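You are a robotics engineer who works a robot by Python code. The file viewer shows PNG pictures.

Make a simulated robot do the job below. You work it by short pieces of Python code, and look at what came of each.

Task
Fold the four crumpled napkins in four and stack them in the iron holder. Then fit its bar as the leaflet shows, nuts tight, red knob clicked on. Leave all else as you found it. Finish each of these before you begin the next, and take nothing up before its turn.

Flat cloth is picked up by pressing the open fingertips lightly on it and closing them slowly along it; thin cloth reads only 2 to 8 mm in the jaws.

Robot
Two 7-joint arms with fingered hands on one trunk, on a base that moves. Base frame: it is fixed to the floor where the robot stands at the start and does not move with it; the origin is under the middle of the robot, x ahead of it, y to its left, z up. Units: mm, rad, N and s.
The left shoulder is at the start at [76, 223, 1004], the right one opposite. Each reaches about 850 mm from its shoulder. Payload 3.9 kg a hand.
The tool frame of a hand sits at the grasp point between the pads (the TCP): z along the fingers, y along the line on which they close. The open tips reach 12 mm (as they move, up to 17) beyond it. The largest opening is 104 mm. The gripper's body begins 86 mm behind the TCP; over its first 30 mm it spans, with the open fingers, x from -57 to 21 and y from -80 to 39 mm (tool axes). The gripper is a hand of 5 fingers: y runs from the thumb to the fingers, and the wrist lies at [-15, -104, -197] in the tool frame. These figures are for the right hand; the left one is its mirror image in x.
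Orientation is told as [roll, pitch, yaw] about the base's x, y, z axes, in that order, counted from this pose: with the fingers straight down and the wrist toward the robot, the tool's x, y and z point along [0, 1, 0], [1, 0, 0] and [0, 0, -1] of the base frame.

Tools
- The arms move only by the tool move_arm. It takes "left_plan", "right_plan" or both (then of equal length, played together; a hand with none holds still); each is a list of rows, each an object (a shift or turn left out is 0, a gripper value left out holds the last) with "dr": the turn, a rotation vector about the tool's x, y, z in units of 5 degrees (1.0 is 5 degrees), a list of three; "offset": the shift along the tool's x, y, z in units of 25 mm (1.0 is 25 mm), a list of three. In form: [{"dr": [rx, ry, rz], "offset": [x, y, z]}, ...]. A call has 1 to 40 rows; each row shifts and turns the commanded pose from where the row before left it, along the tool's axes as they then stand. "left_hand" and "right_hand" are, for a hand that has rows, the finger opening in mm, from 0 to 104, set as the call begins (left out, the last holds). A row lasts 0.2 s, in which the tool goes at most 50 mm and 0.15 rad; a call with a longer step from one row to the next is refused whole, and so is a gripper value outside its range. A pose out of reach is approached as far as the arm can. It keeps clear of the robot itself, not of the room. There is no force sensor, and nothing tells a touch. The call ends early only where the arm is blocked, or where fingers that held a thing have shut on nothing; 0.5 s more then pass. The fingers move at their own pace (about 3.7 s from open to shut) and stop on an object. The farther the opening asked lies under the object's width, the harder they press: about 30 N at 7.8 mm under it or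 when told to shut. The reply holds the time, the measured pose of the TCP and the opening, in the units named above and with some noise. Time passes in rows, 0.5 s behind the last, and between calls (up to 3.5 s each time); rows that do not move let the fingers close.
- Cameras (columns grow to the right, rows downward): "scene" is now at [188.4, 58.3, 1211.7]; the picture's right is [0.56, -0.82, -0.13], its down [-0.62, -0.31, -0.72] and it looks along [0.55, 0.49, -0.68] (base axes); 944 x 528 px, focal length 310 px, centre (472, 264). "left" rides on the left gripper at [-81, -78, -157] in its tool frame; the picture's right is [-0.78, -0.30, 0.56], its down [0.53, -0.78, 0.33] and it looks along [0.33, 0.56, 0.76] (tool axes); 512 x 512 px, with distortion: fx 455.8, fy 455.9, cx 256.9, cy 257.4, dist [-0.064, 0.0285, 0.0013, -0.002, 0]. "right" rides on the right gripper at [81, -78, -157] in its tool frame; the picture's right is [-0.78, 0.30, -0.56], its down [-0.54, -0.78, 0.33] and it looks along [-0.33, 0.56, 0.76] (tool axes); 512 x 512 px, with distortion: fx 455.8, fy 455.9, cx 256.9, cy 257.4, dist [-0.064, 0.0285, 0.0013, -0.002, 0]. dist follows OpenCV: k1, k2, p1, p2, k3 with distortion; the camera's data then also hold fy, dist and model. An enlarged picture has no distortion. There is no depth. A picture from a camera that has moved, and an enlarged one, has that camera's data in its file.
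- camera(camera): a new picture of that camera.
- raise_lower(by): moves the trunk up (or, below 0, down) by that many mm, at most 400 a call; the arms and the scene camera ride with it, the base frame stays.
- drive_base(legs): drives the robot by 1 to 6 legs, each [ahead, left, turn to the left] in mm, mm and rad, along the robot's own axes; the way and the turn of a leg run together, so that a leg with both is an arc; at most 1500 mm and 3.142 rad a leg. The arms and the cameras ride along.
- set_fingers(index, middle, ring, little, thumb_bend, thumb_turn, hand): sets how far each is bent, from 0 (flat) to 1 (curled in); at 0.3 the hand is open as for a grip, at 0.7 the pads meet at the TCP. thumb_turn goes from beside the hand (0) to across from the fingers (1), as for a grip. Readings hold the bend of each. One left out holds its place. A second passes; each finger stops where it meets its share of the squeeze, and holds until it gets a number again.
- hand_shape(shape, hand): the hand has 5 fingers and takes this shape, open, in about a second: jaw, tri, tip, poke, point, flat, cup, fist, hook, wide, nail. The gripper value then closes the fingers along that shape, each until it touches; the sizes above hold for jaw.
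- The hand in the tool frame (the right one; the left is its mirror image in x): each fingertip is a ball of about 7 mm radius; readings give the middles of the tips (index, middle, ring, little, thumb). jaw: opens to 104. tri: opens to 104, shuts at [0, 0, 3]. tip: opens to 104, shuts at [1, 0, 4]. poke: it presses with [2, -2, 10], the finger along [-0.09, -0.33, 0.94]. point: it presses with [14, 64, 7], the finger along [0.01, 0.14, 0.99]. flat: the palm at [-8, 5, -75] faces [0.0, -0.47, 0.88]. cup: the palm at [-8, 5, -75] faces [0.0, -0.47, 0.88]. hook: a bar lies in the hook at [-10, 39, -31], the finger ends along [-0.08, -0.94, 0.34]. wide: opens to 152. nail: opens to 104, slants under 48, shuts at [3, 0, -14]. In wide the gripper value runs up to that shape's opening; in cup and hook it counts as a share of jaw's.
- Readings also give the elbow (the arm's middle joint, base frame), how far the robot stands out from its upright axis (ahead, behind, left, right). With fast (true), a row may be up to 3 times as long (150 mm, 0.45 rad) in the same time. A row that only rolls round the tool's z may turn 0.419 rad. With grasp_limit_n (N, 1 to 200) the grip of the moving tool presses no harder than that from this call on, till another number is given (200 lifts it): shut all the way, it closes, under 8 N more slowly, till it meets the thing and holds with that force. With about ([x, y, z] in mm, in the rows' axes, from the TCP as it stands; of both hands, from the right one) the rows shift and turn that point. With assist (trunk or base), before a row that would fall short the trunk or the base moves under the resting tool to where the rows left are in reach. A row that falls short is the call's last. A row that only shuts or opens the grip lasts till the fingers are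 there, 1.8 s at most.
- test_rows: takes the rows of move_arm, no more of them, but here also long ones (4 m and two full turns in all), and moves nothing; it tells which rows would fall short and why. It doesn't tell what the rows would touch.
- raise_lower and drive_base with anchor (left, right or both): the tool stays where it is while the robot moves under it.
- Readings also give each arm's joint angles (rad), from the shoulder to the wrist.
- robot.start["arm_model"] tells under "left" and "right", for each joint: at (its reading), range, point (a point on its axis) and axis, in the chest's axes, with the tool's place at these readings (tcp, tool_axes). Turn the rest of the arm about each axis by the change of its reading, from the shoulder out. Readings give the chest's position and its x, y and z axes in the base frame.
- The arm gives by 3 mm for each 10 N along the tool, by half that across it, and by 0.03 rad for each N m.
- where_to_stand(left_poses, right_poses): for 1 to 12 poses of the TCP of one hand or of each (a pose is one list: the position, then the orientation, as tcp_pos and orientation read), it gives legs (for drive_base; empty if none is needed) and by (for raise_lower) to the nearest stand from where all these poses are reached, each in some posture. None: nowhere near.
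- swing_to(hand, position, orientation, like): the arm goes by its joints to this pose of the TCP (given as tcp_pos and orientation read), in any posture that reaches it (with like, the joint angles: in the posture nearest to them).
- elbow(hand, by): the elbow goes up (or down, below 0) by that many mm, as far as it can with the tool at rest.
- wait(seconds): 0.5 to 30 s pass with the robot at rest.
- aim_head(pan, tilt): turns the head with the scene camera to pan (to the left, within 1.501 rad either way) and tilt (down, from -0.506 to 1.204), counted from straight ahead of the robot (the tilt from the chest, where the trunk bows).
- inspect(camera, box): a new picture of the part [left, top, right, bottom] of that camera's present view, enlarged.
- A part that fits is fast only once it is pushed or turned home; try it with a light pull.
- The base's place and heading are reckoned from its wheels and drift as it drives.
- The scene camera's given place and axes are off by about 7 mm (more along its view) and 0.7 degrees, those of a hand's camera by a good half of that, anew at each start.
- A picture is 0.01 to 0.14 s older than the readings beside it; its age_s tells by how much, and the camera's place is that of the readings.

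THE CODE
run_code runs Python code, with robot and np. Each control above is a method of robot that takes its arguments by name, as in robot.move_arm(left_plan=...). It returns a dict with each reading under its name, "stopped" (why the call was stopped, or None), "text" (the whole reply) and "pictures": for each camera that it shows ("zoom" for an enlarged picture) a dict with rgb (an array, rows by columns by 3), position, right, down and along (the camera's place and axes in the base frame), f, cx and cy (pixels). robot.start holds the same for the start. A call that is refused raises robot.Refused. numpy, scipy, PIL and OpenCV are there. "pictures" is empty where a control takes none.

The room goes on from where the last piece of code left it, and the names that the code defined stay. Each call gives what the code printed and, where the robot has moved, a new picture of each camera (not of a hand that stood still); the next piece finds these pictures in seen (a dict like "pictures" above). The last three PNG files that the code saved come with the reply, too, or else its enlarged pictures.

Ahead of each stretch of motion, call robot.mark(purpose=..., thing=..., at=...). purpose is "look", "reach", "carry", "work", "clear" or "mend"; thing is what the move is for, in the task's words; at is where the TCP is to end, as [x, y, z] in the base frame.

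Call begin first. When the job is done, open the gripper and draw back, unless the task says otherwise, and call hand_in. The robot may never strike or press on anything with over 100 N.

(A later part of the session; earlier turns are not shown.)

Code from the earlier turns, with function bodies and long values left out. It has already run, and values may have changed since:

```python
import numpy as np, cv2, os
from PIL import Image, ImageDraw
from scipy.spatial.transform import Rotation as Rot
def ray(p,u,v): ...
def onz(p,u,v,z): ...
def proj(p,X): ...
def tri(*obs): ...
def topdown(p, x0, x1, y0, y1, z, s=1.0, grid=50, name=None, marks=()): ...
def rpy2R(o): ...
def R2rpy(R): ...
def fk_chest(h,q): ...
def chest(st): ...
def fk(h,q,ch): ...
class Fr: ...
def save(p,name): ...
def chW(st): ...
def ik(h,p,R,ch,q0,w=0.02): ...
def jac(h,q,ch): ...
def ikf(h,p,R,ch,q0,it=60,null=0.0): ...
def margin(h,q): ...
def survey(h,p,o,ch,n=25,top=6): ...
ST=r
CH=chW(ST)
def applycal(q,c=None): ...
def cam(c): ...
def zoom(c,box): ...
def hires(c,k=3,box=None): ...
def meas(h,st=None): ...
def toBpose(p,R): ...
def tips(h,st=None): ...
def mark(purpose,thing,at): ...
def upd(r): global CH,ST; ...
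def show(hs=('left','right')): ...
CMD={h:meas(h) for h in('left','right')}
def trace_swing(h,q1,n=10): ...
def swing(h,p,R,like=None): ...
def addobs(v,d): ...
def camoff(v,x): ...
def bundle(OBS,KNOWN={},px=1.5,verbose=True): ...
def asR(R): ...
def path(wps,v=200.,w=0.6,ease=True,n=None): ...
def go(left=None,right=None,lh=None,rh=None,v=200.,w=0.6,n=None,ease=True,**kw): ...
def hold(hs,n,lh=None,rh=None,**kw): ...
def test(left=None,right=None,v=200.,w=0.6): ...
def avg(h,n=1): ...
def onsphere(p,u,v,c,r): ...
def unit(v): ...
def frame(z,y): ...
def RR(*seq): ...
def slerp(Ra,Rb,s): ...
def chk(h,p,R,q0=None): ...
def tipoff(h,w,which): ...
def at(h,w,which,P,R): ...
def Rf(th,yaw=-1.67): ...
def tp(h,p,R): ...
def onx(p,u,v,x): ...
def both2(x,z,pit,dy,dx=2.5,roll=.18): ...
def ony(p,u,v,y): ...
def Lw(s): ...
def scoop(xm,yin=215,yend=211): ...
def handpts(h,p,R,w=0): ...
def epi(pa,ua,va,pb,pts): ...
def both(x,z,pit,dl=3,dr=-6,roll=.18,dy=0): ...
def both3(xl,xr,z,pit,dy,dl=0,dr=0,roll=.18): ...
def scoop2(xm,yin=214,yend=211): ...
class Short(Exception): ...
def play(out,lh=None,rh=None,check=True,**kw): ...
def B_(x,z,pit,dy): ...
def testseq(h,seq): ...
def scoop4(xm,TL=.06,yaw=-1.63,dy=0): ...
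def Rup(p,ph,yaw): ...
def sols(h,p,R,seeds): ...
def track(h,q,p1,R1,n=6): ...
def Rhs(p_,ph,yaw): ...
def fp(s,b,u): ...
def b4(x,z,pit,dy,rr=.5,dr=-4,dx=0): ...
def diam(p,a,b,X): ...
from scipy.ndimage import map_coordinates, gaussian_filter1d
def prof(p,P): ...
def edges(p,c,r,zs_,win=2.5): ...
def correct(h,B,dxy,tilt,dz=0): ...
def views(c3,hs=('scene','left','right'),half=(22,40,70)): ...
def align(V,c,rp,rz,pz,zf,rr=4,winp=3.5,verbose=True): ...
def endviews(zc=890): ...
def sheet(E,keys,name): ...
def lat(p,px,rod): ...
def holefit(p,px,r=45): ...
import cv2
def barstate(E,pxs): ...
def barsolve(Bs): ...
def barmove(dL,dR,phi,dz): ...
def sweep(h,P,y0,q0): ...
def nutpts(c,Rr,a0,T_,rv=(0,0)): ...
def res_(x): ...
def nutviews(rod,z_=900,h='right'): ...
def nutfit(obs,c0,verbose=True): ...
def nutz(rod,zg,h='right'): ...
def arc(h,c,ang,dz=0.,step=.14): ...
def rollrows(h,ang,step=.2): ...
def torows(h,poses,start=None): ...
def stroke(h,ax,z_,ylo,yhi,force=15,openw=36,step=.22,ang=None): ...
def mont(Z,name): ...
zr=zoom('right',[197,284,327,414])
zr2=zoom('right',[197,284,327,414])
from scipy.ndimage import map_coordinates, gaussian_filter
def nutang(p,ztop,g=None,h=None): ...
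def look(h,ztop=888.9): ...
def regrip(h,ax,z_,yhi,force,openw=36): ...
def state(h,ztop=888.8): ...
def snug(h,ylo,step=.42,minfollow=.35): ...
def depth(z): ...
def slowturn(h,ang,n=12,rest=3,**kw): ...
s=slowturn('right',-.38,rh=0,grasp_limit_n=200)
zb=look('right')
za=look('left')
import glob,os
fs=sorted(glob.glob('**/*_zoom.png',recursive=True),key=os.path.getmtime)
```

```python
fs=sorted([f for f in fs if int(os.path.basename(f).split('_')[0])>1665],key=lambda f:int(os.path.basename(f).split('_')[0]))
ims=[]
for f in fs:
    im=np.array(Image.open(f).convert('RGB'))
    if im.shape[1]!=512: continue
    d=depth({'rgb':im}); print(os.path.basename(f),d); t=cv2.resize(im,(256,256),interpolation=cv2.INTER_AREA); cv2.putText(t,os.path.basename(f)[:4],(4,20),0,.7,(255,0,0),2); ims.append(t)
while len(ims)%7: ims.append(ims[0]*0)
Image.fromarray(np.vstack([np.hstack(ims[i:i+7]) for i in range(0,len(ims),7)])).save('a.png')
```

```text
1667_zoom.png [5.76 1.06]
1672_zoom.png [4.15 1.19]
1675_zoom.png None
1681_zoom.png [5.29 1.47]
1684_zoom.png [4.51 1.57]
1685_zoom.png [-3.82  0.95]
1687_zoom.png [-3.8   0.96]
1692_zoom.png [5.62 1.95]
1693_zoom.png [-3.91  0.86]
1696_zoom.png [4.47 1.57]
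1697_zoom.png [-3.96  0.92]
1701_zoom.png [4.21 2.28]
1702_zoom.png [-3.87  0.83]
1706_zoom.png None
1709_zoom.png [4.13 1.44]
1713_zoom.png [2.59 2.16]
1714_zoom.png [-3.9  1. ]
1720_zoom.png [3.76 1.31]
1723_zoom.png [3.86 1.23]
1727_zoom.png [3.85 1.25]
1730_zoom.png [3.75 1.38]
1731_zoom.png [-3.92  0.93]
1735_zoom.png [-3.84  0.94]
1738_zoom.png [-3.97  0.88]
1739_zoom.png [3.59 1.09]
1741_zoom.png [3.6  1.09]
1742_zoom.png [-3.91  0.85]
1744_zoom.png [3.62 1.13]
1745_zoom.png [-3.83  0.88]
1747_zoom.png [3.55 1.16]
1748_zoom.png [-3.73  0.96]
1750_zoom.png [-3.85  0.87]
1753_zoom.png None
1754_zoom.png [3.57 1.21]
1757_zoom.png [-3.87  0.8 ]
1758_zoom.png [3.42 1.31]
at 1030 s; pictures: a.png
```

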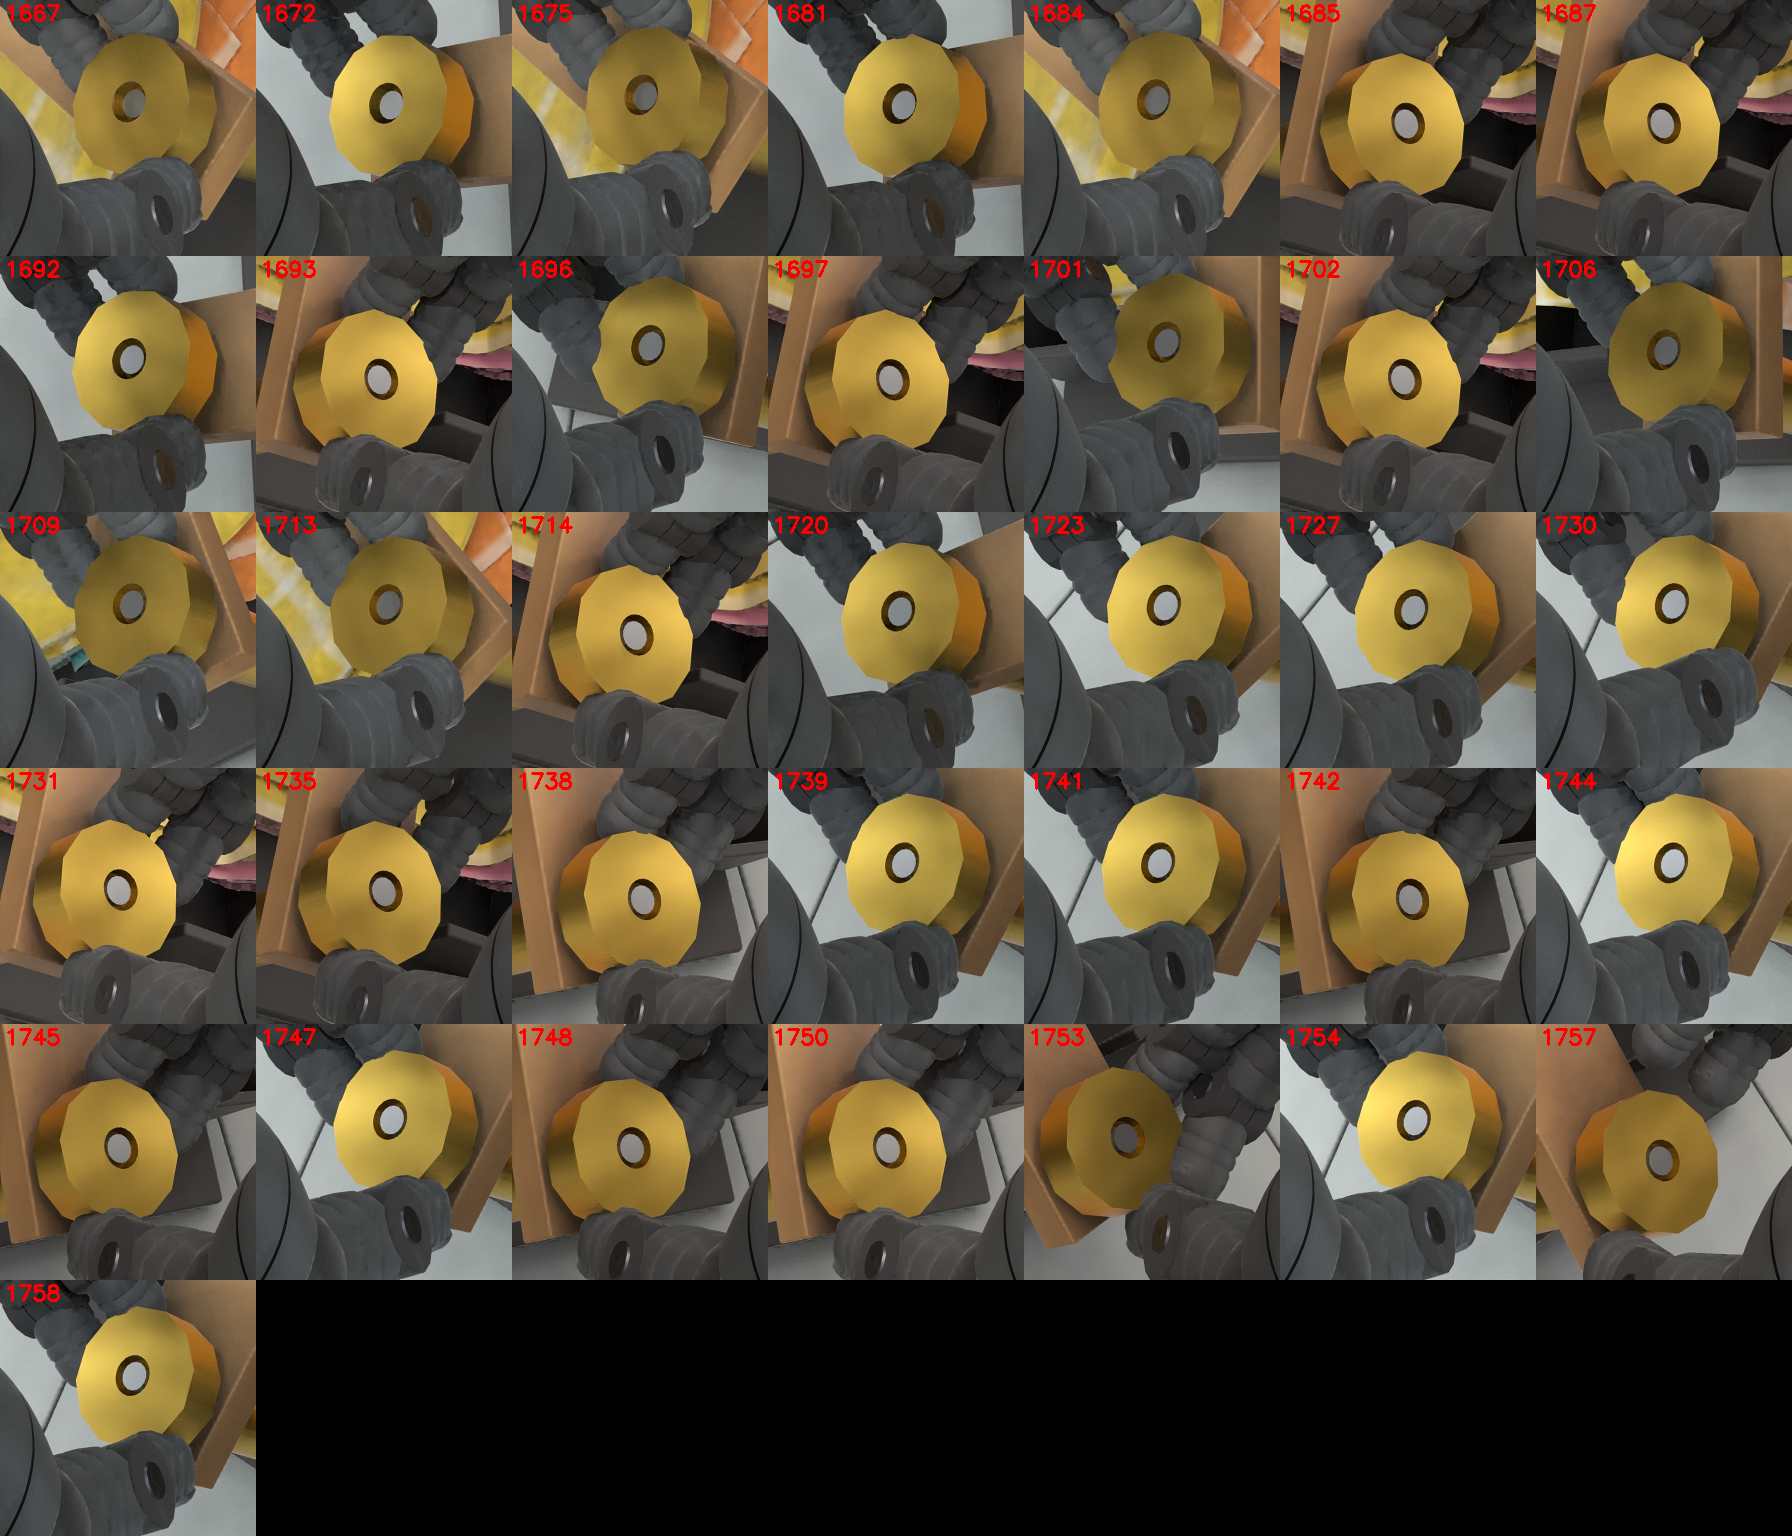

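```python
hold(['left'],1,lh=35)
def centred(h,yaw,bias):
    s=state(h); pm,Rm=meas(h); cW=pm+Rm@s['c']; Rn=RR('z',yaw); tgt=cW-Rn@np.array(bias); d=tgt-pm; d[2]=0
    print(h,'a',s['a'],'shift',d.round(1)); return (CMD[h][0]+d,Rn)
go(left=[centred('left',-.39,[.8,1.0,0])],right=[centred('right',.80,[-.8,0,0])],n=3)
hold(['left','right'],2,lh=13,rh=13,grasp_limit_n=200)
def rep(h,s0=None):
    s=state(h); dn=np.nan if s0 is None else (s0['a']-s['a']+.06)%(np.pi/6)-.06
    print(h,'yaw %.2f nut turned %.2f (a %.3f)'%(s['yaw'],dn,s['a']),'c',s['c'][:2].round(1),'err',s['err'].round(1),s['tips'].ravel(),'w',ST[h+'_width'],'depth',depth(s['z'])); return s
S0={h:rep(h) for h in ('left','right')}
def both(ang,n=10,rest=6,hs=('left','right')):
    global S0
    out={}
    for h in hs: r_=rollrows(h,ang,abs(ang)/n+1e-9); out[h]=r_+[r_[-1]]*rest
    play(out); S1={h:rep(h,S0[h]) for h in ('left','right')}
    Image.fromarray(np.vstack([np.hstack([S[h]['z']['rgb'] for h in ('left','right')]) for S in (S0,S1)])).save('a.png'); S0=S1
both(-.33)
```

```text
left a 0.459 shift [ 0.8 -1.2  0. ]
right a 0.077 shift [-2.2 -0.5  0. ]
left yaw -0.40 nut turned nan (a 0.455) c [0.7 2.4] err [-2.2  1.5 -0.3] [ -7.7  17.3   8.7  16.    0.6 -17.8] w 20.5 depth [3.56 1.16]
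right yaw 0.80 nut turned nan (a 0.109) c [-0.1  1.9] err [-1.8 -1.1 -1.5] [  9.   18.1  -9.3  16.3  -2.3 -17.1] w 20.9 depth [-3.76  0.88]
left yaw -0.72 nut turned 0.08 (a 0.376) c [-1.  2.] err [-0.5  2.6 -0.3] [ -8.2  18.3   7.8  13.9   0.6 -17.8] w 19.8 depth [3.45 1.2 ]
right yaw 0.48 nut turned 0.07 (a 0.036) c [-1.5  1.7] err [-2.9 -0.1 -1.7] [  8.8  17.4 -10.1  15.1   6.3 -17.1] w 20.2 depth [-3.84  0.95]
at 1038 s; pictures: scene, right, a.png
```

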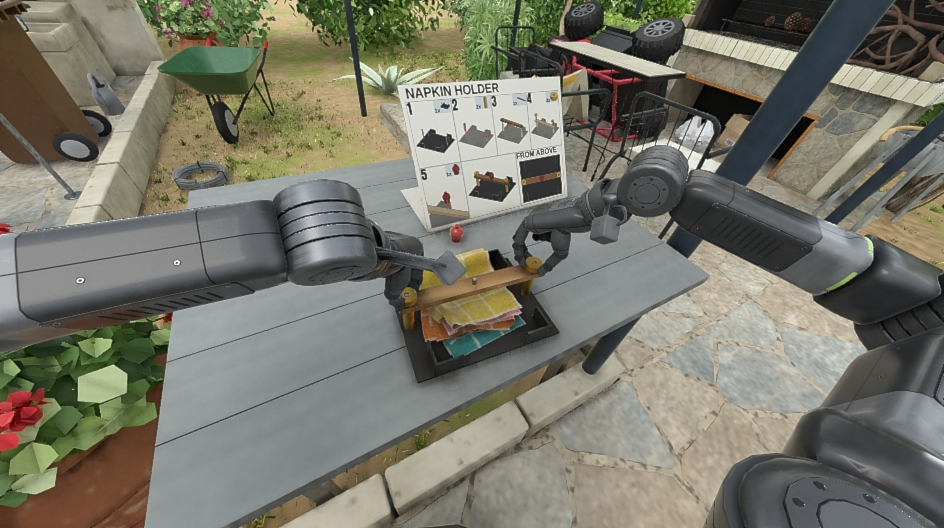

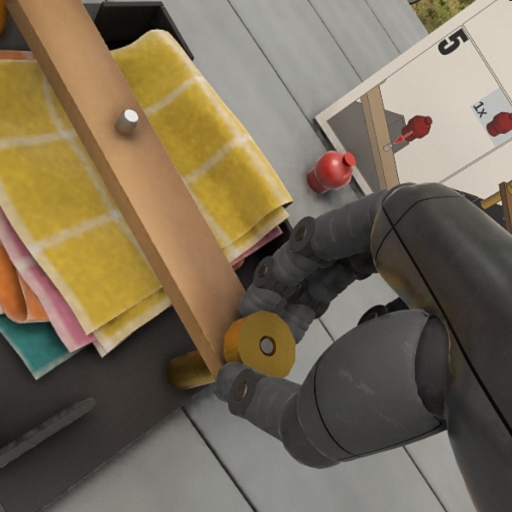

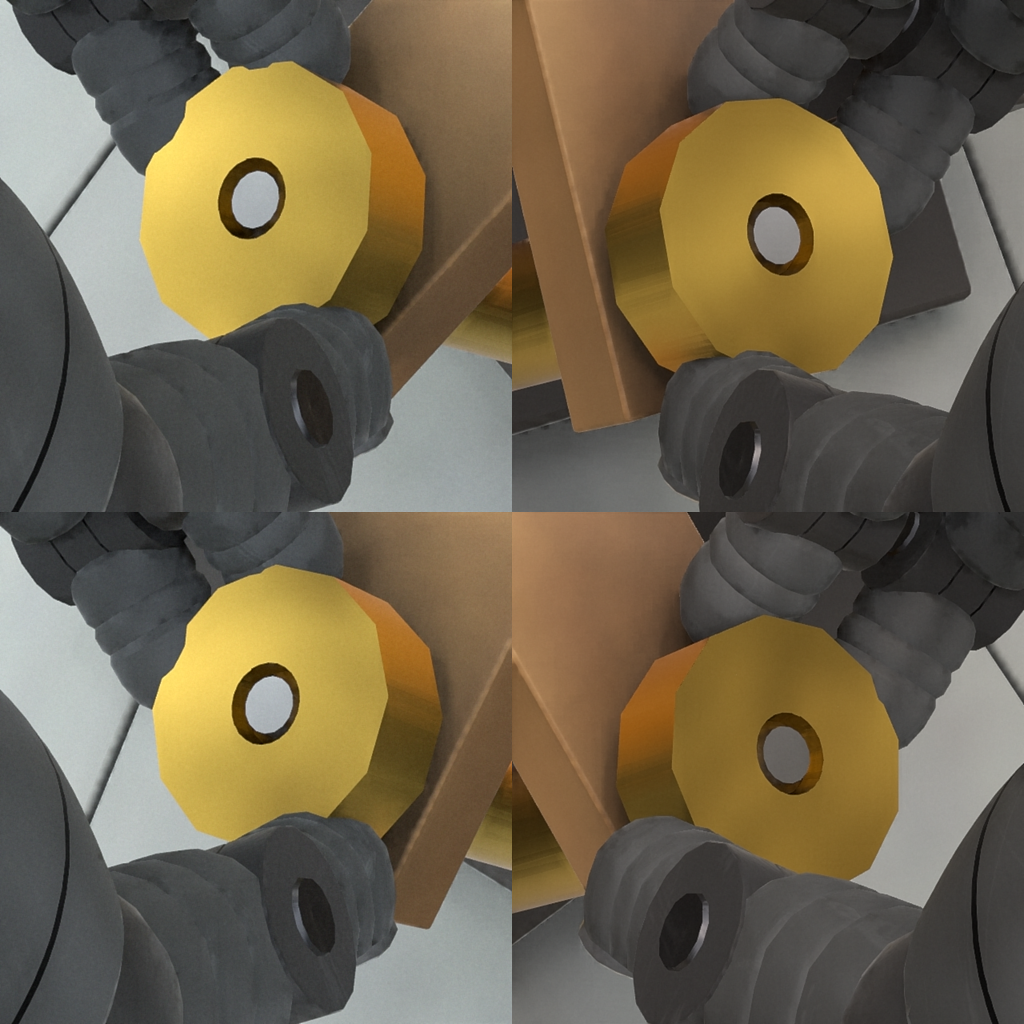

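```python
b4={h:meas(h) for h in ('left','right')}
hold(['left','right'],1,lh=37,rh=37)
for h in b4:
    pm,Rm=meas(h); print(h,'spring-back mm',(pm-b4[h][0]).round(1),'rad',Rot.from_matrix(Rm@b4[h][1].T).as_rotvec().round(3)); S0[h]=rep(h,S0[h])
camT=np.array([-81,-78,-157.]); Mc=np.array([[-.78,-.30,.56],[.53,-.78,.33],[.33,.56,.76]])
nLw=np.array([456,-134.5,875.]); cands=[]; q00=np.array(ST['left_joint angles']); rs=np.random.default_rng(0)
for it in range(6000):
    Rq=RR('y',-rs.uniform(.6,1.5),'x',rs.uniform(-.7,.7),'z',rs.uniform(-1.7,0)); az=rs.uniform(1.3,3.0); D=rs.uniform(220,330); el=rs.uniform(.06,.14)
    C=nLw+D*np.array([np.cos(az),np.sin(az),np.tan(el)]); P=C-Rq@camT; v=Mc@(Rq.T@(nLw-C))
    if v[2]<0: continue
    uv=256+456*v[:2]/v[2]
    if not(330<uv[0]<480 and 40<uv[1]<480): continue
    hp=np.array(list(handpts('left',P,Rq,30).values())+[P])
    if hp[:,2].min()<885 or hp[:,1].min()<-60: continue
    q,e,er,pts=ikf('left',P,Rq,CH,q00,null=.3,it=40)
    if e>1 or er>.01 or pts[3][2]<880: continue
    cands.append((margin('left',q),Rot.from_matrix(Rq@CMD['left'][1].T).magnitude(),P,Rq,uv,q,pts,C,el))
print(len(cands))
for c_ in sorted(cands,key=lambda c:-min(c[0],.4)+.15*c[1])[:6]: print(round(c_[0],2),round(c_[1],2),c_[2].round(),R2rpy(c_[3]).round(2),c_[4].round(),c_[5].round(2),'elb',c_[6][3].round(),'wr',c_[6][5].round(),'cam',c_[7].round(),round(c_[8],2))
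```

```text
left spring-back mm [-0.9 -2.  -0.1] rad [-0.001  0.001 -0.012]
left yaw -0.73 nut turned -0.02 (a 0.393) c [1.4 1.4] err [-1.3  0.6 -0.4] [ -8.8  25.2   8.8  24.5  -0.3 -27.1] w 38.5 depth [4.65 1.46]
right spring-back mm [2.2 0.5 1. ] rad [ 0.    -0.004 -0.007]
right yaw 0.47 nut turned 0.02 (a 0.018) c [-1.  -0.6] err [-0.7  0.4 -0.7] [  8.7  24.8  -8.7  25.2  -0.3 -27.4] w 36.0 depth [-4.99  1.26]
129
0.48 0.99 [504.  27. 887.] [ 0.31 -0.82 -1.34] [446. 138.] [ 1.37  0.97 -1.47  2.03  0.27  0.04  0.82] elb [250. 478. 975.] wr [412. 224. 941.] cam [350. 140. 915.] 0.14
0.71 1.06 [549.  20. 887.] [ 0.47 -0.71 -1.57] [445.  70.] [ 1.73  0.83 -1.84  1.8   0.41  0.25  0.7 ] elb [ 294.  449. 1039.] wr [474. 219. 958.] cam [406. 147. 915.] 0.14
0.48 1.12 [509.  49. 912.] [ 0.62 -0.75 -1.62] [450. 116.] [ 1.52  1.03 -1.56  2.04  0.26  0.12  0.67] elb [ 241.  490. 1005.] wr [415. 245. 965.] cam [357. 167. 918.] 0.13
0.43 1.15 [467.  29. 907.] [ 0.3  -1.   -1.43] [439. 241.] [ 1.05  0.99 -1.15  2.08  0.04  0.2   0.97] elb [214. 484. 929.] wr [392. 239. 924.] cam [323. 158. 909.] 0.11
0.41 1.17 [463. -19. 912.] [ 0.47 -0.91 -1.59] [404. 264.] [ 1.23  0.89 -1.32  2.1   0.05  0.06  0.89] elb [255. 462. 942.] wr [391. 191. 941.] cam [322. 114. 913.] 0.13
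0.8 1.19 [562.  33. 895.] [ 0.61 -0.79 -1.72] [471.  64.] [ 1.58  0.86 -1.67  1.71  0.28  0.4   0.69] elb [ 286.  454. 1007.] wr [491. 240. 941.] cam [424. 168. 898.] 0.08
at 1040 s; pictures: scene, right, left, 1774_zoom.png, 1775_zoom.png
```

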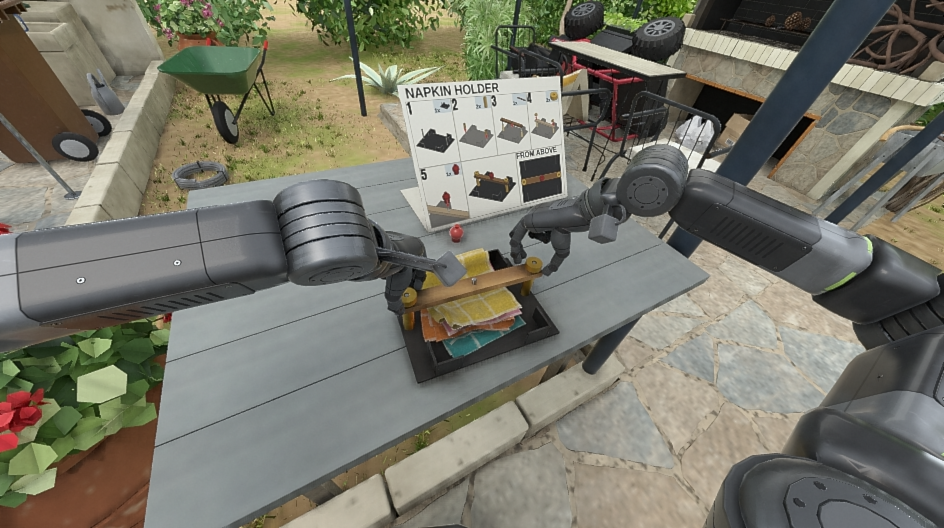

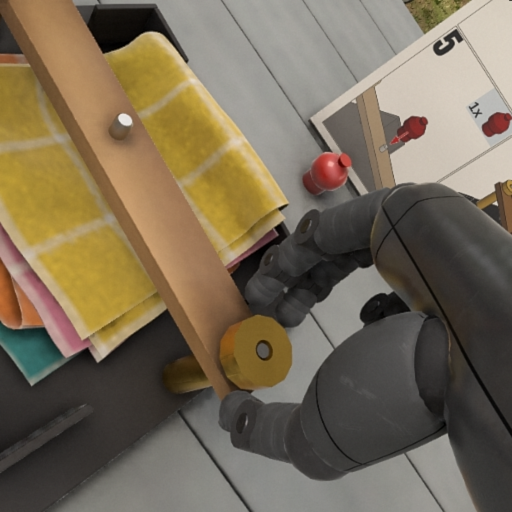

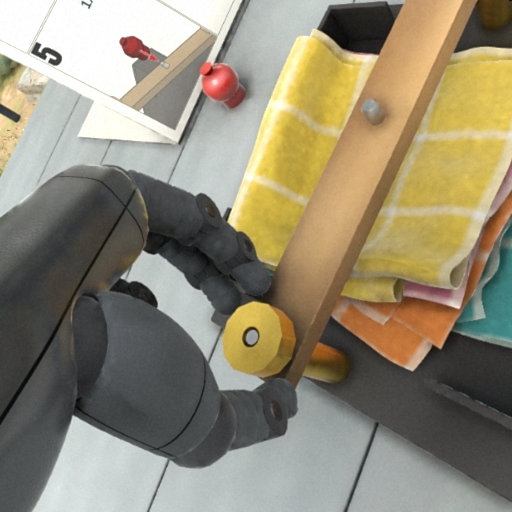

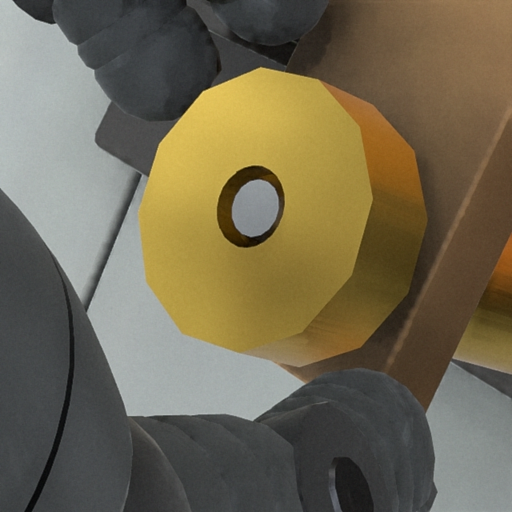

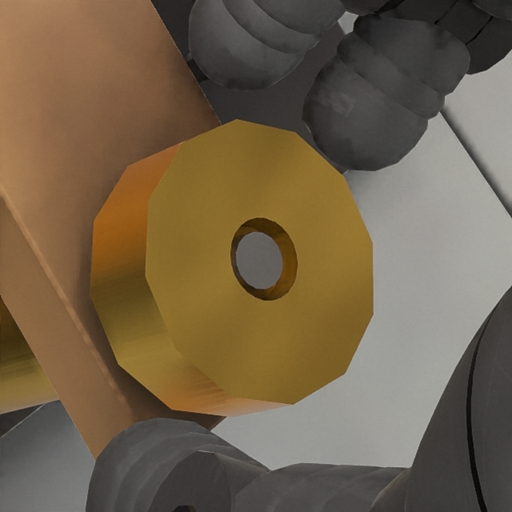

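```python
cands=[]
for it in range(14000):
    Rq=RR('y',-rs.uniform(.3,1.3),'x',rs.uniform(-.3,.9),'z',rs.uniform(-1.9,0)); az=rs.uniform(1.2,3.0); D=rs.uniform(220,380); el=rs.uniform(.1,.2)
    C=nLw+D*np.array([np.cos(az),np.sin(az),np.tan(el)]); P=C-Rq@camT; v=Mc@(Rq.T@(nLw-C))
    if v[2]<0: continue
    uv=256+456*v[:2]/v[2]
    if not((320<uv[0]<485 and 25<uv[1]<480) or (uv[1]<150 and uv[1]>25 and 30<uv[0]<485)): continue
    hp=np.array(list(handpts('left',P,Rq,30).values())+[P])
    if hp[:,2].min()<850 or hp[:,1].min()<-50: continue
    q,e,er,pts=ikf('left',P,Rq,CH,q00,null=.3,it=40)
    if e>1 or er>.01 or pts[3][2]<900 or q[5]>-.3: continue
    cands.append((margin('left',q),Rot.from_matrix(Rq@CMD['left'][1].T).magnitude(),P,Rq,uv,q,pts,C,el))
print(len(cands))
best=sorted(cands,key=lambda c:-min(c[0],.4)+.15*c[1]+2*c[8])[:8]
for c_ in best: print(round(c_[0],2),round(c_[1],2),c_[2].round(),R2rpy(c_[3]).round(2),c_[4].round(),c_[5].round(2),'elb',c_[6][3].round(),'wr',c_[6][5].round(),'cam',c_[7].round(),round(c_[8],2))
```

```text
137
0.41 0.9 [524.  -5. 879.] [ 0.41 -0.78 -1.17] [475.  72.] [ 1.28  0.81 -1.39  2.11 -0.09 -0.44  1.04] elb [277. 442. 941.] wr [384. 159. 938.] cam [346.  65. 904.] 0.12
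0.36 0.97 [503. -13. 886.] [ 0.43 -0.84 -1.22] [454. 133.] [ 1.21  0.82 -1.36  2.16 -0.24 -0.41  1.13] elb [267. 445. 928.] wr [368. 160. 931.] cam [327.  65. 900.] 0.11
0.74 1.41 [505.  46. 853.] [ 0.62 -0.26 -2.07] [197. 143.] [ 1.18  0.76 -0.98  1.78  1.92 -0.97 -1.49] elb [277. 433. 923.] wr [485. 222. 989.] cam [413. 206. 911.] 0.1
0.62 1.18 [527.  87. 871.] [ 0.64 -0.31 -1.8 ] [257.  41.] [ 1.29  0.95 -1.13  1.89  1.89 -0.68 -1.29] elb [249. 475. 963.] wr [457. 257. 998.] cam [394. 218. 921.] 0.13
0.31 0.82 [473.  -3. 856.] [ 0.17 -0.76 -1.07] [382. 129.] [ 1.22  0.88 -1.4   2.2   0.   -0.4   1.06] elb [255. 459. 937.] wr [355. 173. 927.] cam [306.  80. 905.] 0.11
0.83 1.27 [553.   6. 853.] [ 0.62 -0.26 -1.91] [230.  38.] [ 1.32  0.65 -1.15  1.68  1.79 -0.79 -1.3 ] elb [311. 405. 943.] wr [505. 177. 990.] cam [437. 149. 911.] 0.13
0.94 1.4 [556.   5. 867.] [ 0.67 -0.32 -2.05] [259.  75.] [ 1.19  0.56 -0.9   1.58  1.87 -1.   -1.52] elb [309. 382. 907.] wr [529. 190. 989.] cam [459. 165. 912.] 0.12
0.45 1.0 [511. -13. 867.] [ 0.62 -0.37 -1.56] [290.  72.] [ 1.6   0.76 -1.59  2.06  0.77 -0.42  0.07] elb [ 308.  431. 1009.] wr [407. 145. 986.] cam [353.  88. 913.] 0.16
at 1040 s; pictures: none, as the robot has not moved
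```

```python
Pk=np.array([511,-13,862.]); Rk=rpy2R([.62,-.37,-1.56]); pl_,Rl_=CMD['left']
print(handpts('left',Pk,Rk,37))
mark('clear','nut',Pk)
go(left=[(pl_+[0,0,28],Rl_),((490,-55,912),slerp(Rl_,Rk,.65)),(Pk,Rk)],v=[110,180,140],w=.65); show(['left'])
pl=cam('left'); Z=[]
for c_ in ([457,-134,878],[438,-361,878]):
    u_,v_=proj(pl,c_); print(u_,v_); hw=42 if c_[1]>-200 else 30; Z.append(zoom('left',[u_-hw,max(0,v_-hw),u_+hw,max(0,v_-hw)+2*hw]))
Image.fromarray(np.hstack([z['rgb'] for z in Z])).save('a.png')
```

```text
{'backI': array([444., -29., 930.]), 'backI2': array([427., -21., 953.]), 'backL': array([507., -12., 972.]), 'pipI': array([471., -51., 905.]), 'pipM': array([499., -44., 924.]), 'dipI': array([490., -50., 879.]), 'ring': array([508., -28., 938.]), 'little': array([521., -16., 950.]), 'thumb': array([475.,  57., 887.]), 'thenar': array([440.,  78., 904.]), 'cam': array([353.,  87., 909.]), 'wrist': array([407., 144., 982.])}
left p [511.3 -13.1 862.1] rpy [ 0.625 -0.368 -1.573] err [ 0.3 -0.1  0.1] [ 0.002 -0.005 -0.011] w 38.5 q [ 1.7   0.74 -1.73  2.05  0.66 -0.36  0.24] elb [ 314.  431. 1031.]
270.87056495881535 72.09536083197321
284.567465167445 -72.96198134230741
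at 1043 s; pictures: scene, left, a.png
```

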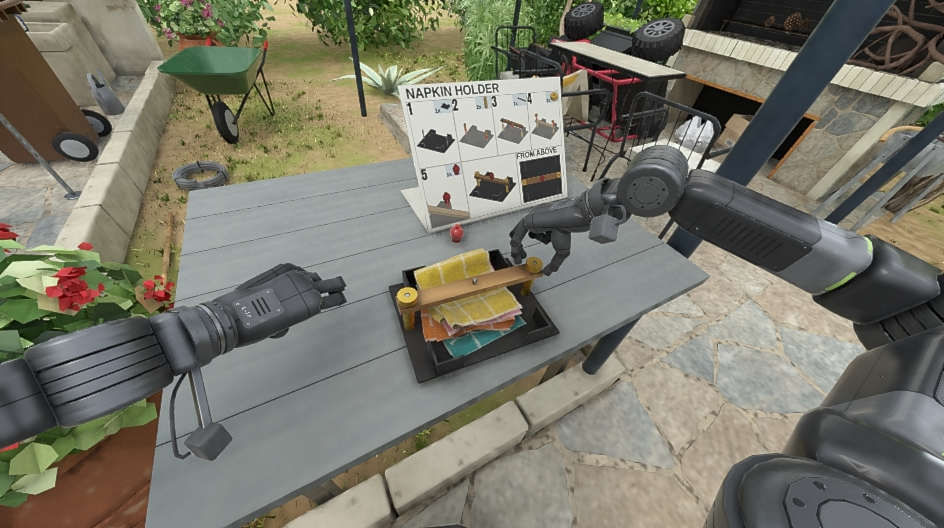

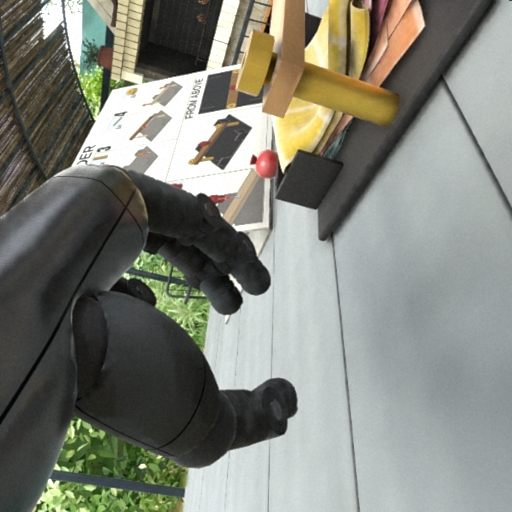

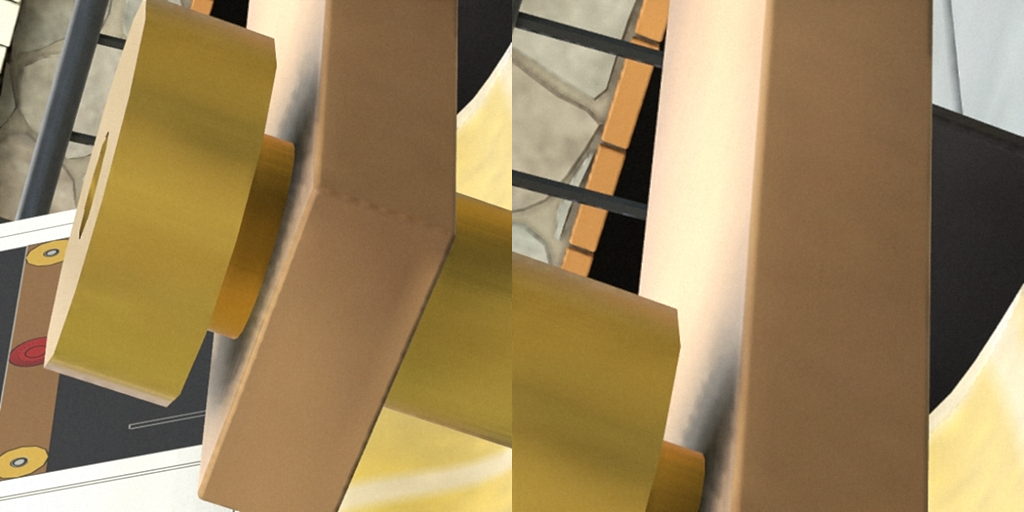

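```python
zz_=zoom('left',[240,35,300,95]); im=zz_['rgb'].copy(); Image.fromarray(cv2.resize(im,(1024,1024),interpolation=cv2.INTER_CUBIC)).save('a.png')
Zl=Z[0]; ax_=np.array([457.,-133.5,0])
# place the axis laterally from the collar's silhouette
l1=lat(Zl,(294,143),ax_); l2=lat(Zl,(236,338),ax_); print(l1,l2)
ax_=ax_+l1[0]*(l1[1]+l2[1])/2; print(ax_)
Qb=Rot.from_euler('z',-.076).as_matrix()
for nm,px,off in (('A',(316,190),(-15,15,0)),('B',(201,494),(15,15,0)),('A bottom',(454,237),(-15,15,0))):
    print(nm,lat(Zl,px,ax_+Qb@np.array(off))[1:3])
for nm,px in (('collar foot a',(294,143)),('collar foot b',(236,338)),('head under a',(275,38)),('head under b',(170,406)),('top b',(44,366)),('hole',(94,186))): print(nm,lat(Zl,px,ax_)[1:3])
```

```text
(array([0.908, 0.418, 0.   ]), np.float64(-9.755810242284873), np.float64(877.5865181115425), np.float64(0.12186930107622014)) (array([0.908, 0.418, 0.   ]), np.float64(6.259448150294615), np.float64(877.5846427952202), np.float64(0.12187694808550247))
[ 455.412 -134.231    0.   ]
A (np.float64(1.2611827800169984), np.float64(877.3828521221212))
B (np.float64(0.2911101495523705), np.float64(877.3520283578622))
A bottom (np.float64(1.2464370761177743), np.float64(865.8923642589552))
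collar foot a (np.float64(-8.005562393715005), np.float64(877.59347281511))
collar foot b (np.float64(8.009289960208577), np.float64(877.577684416795))
head under a (np.float64(-15.03646132185745), np.float64(881.5946916484056))
head under b (np.float64(14.955331905794642), np.float64(881.397306114904))
top b (np.float64(14.996678132307096), np.float64(892.7784231484239))
hole (np.float64(0.12464075395673979), np.float64(892.7099260535663))
at 1043 s; pictures: a.png
```

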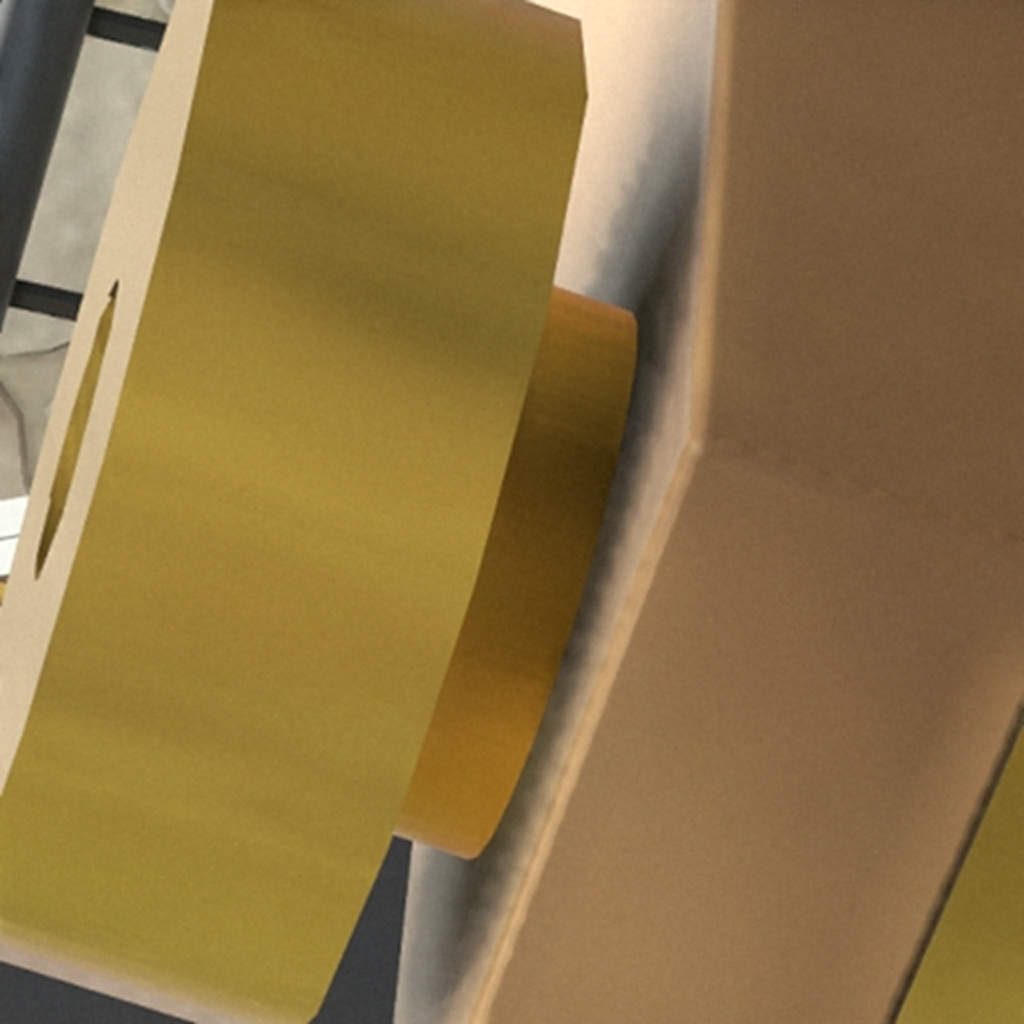

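```python
def oncyl(p,px,c,r):
    o,d=ray(p,*px); w=(o-c)[:2]; A=d[:2]@d[:2]; B=2*w@d[:2]; C=w@w-r*r; t=(-B-np.sqrt(B*B-4*A*C))/(2*A); return o+d*t
def onplane(p,px,P0,nrm):
    o,d=ray(p,*px); return o+d*((P0-o)@nrm)/(d@nrm)
im=zz_['rgb'].astype(float); yel=im[...,0]-im[...,2]
def edge_x(A,y,x0,x1,sg):
    pr_=gaussian_filter1d(A[y-1:y+2].mean(0),1.2,order=1)*sg; k=x0+pr_[x0:x1].argmax(); a_,b_,c_=pr_[k-1:k+2]; return k+.5*(a_-c_)/(a_-2*b_+c_)
for y,x in ((200,315),(240,306),(280,296),(320,285),(360,271),(400,254)):
    xe=edge_x(yel,y,x-8,x+8,-1); print('collar',y,round(xe,1),oncyl(zz_,(xe,y),ax_,8.0).round(2))
for y in (435,460,490,505):
    xe=edge_x(im.sum(2),y,190,215,1); print('far edge',y,round(xe,1),onplane(zz_,(xe,y),ax_+Qb@[14.6,0,0],Qb@[1,0,0]).round(2))
Zr=Z[1]; imr=Zr['rgb'].astype(float).sum(2)
for y,x in ((60,151),(150,141),(250,131)):
    xe=edge_x(imr,y,x-12,x+12,1); print('far edge 2',y,round(xe,1),onplane(Zr,(xe,y),ax_+Qb@[14.6,0,0],Qb@[1,0,0]).round(2))
for y,x in ((60,248),(150,242),(250,236)):
    xe=edge_x(imr,y,x-12,x+12,-1); print('near edge 2',y,round(xe,1),onplane(Zr,(xe,y),ax_+Qb@[-14.6,0,0],Qb@[1,0,0]).round(2))
```

```text
collar 200 314.4 [ 448.   -131.21  877.76]
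collar 240 305.8 [ 449.42 -128.93  877.76]
collar 280 295.3 [ 451.2  -127.43  877.76]
collar 320 283.3 [ 453.29 -126.52  877.75]
collar 360 269.9 [ 455.72 -126.24  877.74]
collar 400 254.0 [ 458.72 -126.95  877.73]
far edge 435 204.2 [ 469.44 -142.33  877.9 ]
far edge 460 201.5 [ 469.66 -139.42  877.91]
far edge 490 198.4 [ 469.92 -135.99  877.9 ]
far edge 505 196.7 [ 470.05 -134.3   877.9 ]
far edge 2 60 150.8 [ 461.9  -241.33  877.93]
far edge 2 150 141.1 [ 463.13 -225.21  877.94]
far edge 2 250 130.5 [ 464.4  -208.49  877.93]
near edge 2 60 249.3 [ 437.78 -173.46  877.91]
near edge 2 150 242.9 [ 438.76 -160.66  877.91]
near edge 2 250 235.8 [ 439.77 -147.39  877.92]
at 1043 s; pictures: none, as the robot has not moved
```

```python
mark('work','nut',CMD['right'][0])
go(right=[centred('right',.74,[-.8,-.3,0])],n=3)
hold(['right'],2,rh=10,grasp_limit_n=200)
s0=rep('right')
rows=rollrows('right',-.42,.15); play({'right':rows}); s1=rep('right',s0)
hold(['right'],10); s2=rep('right',s1)
Image.fromarray(np.hstack([s['z']['rgb'] for s in (s0,s1,s2)])).save('a.png')
```

```text
right a 0.016 shift [-0.3 -0.3  0. ]
right yaw 0.74 nut turned nan (a 0.025) c [-2.   1.7] err [-2.9  0.6 -1.5] [  8.6  17.2  -9.8  16.    0.5 -18.6] w 21.2 depth [-3.7   0.84]
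right yaw 0.32 nut turned 0.00 (a 0.024) c [-3.   1.2] err [-2.8  1.7 -1.6] [ 11.5  14.   -7.8  16.8  -5.9 -17.8] w 18.4 depth [-3.91  1.09]
right yaw 0.33 nut turned 0.03 (a 0.519) c [-3.6  1.4] err [-3.3  2.2 -1.4] [  9.7  15.4 -10.3  18.   -0.1 -18.4] w 19.1 depth [-2.65  0.78]
at 1049 s; pictures: scene, right, a.png
```

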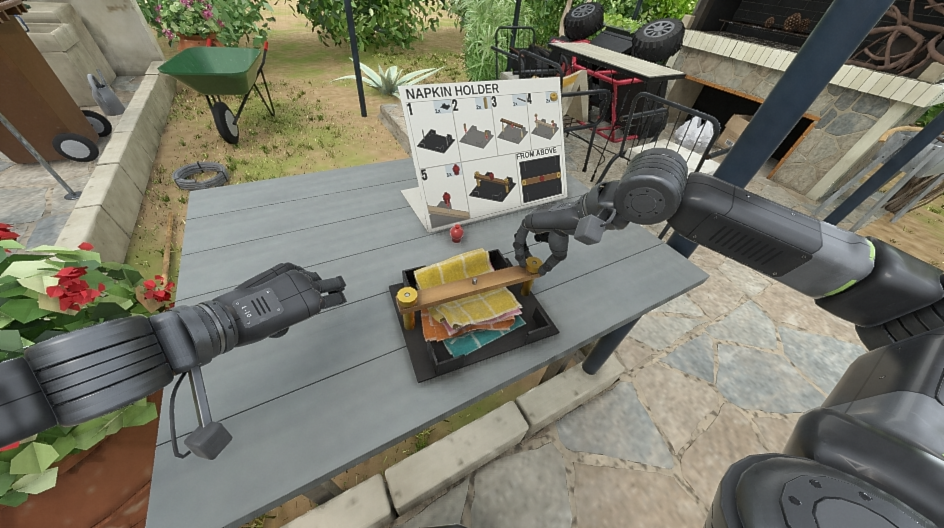

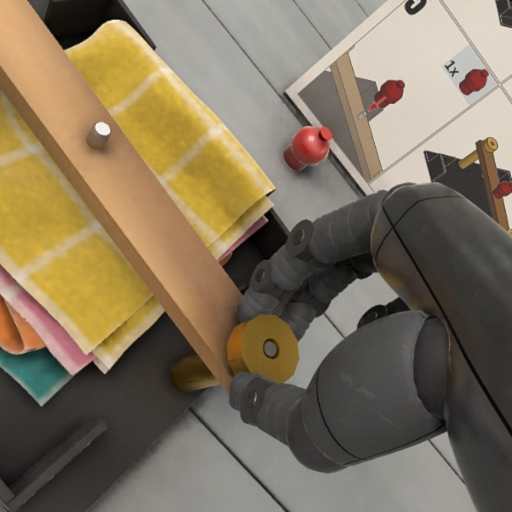

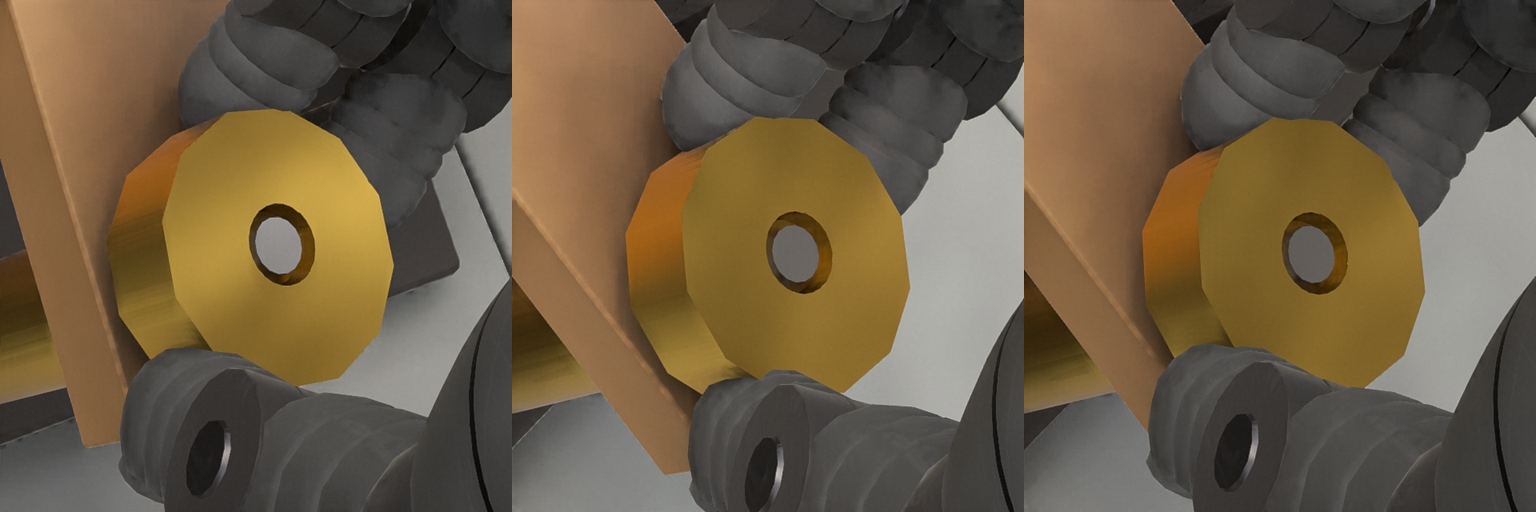

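```python
mark('clear','nut',CMD['right'][0]+[0,0,28])
hold(['right'],1,rh=42); s3=rep('right',s2)
rK2=zoom('right',[270,110,350,190]); pl=cam('left'); lK=zoom('left',[240,139,290,189]); sK=zoom('scene',[436,220,478,244])
rP=zoom('right',[60,95,140,175]); sP=zoom('scene',[453,269,495,293])
Image.fromarray(np.hstack([rK2['rgb'],lK['rgb'],rP['rgb']])).save('a.png'); save(sK,'b.png'); save(sP,'c.png')
```

```text
right yaw 0.32 nut turned -0.02 (a 0.015) c [-0.9 -0.3] err [-0.6  0.2 -0. ] [  8.8  28.2  -8.9  27.6  -0.3 -29.8] w 43.6 depth None
at 1050 s; pictures: scene, right, a.png, b.png, c.png
```

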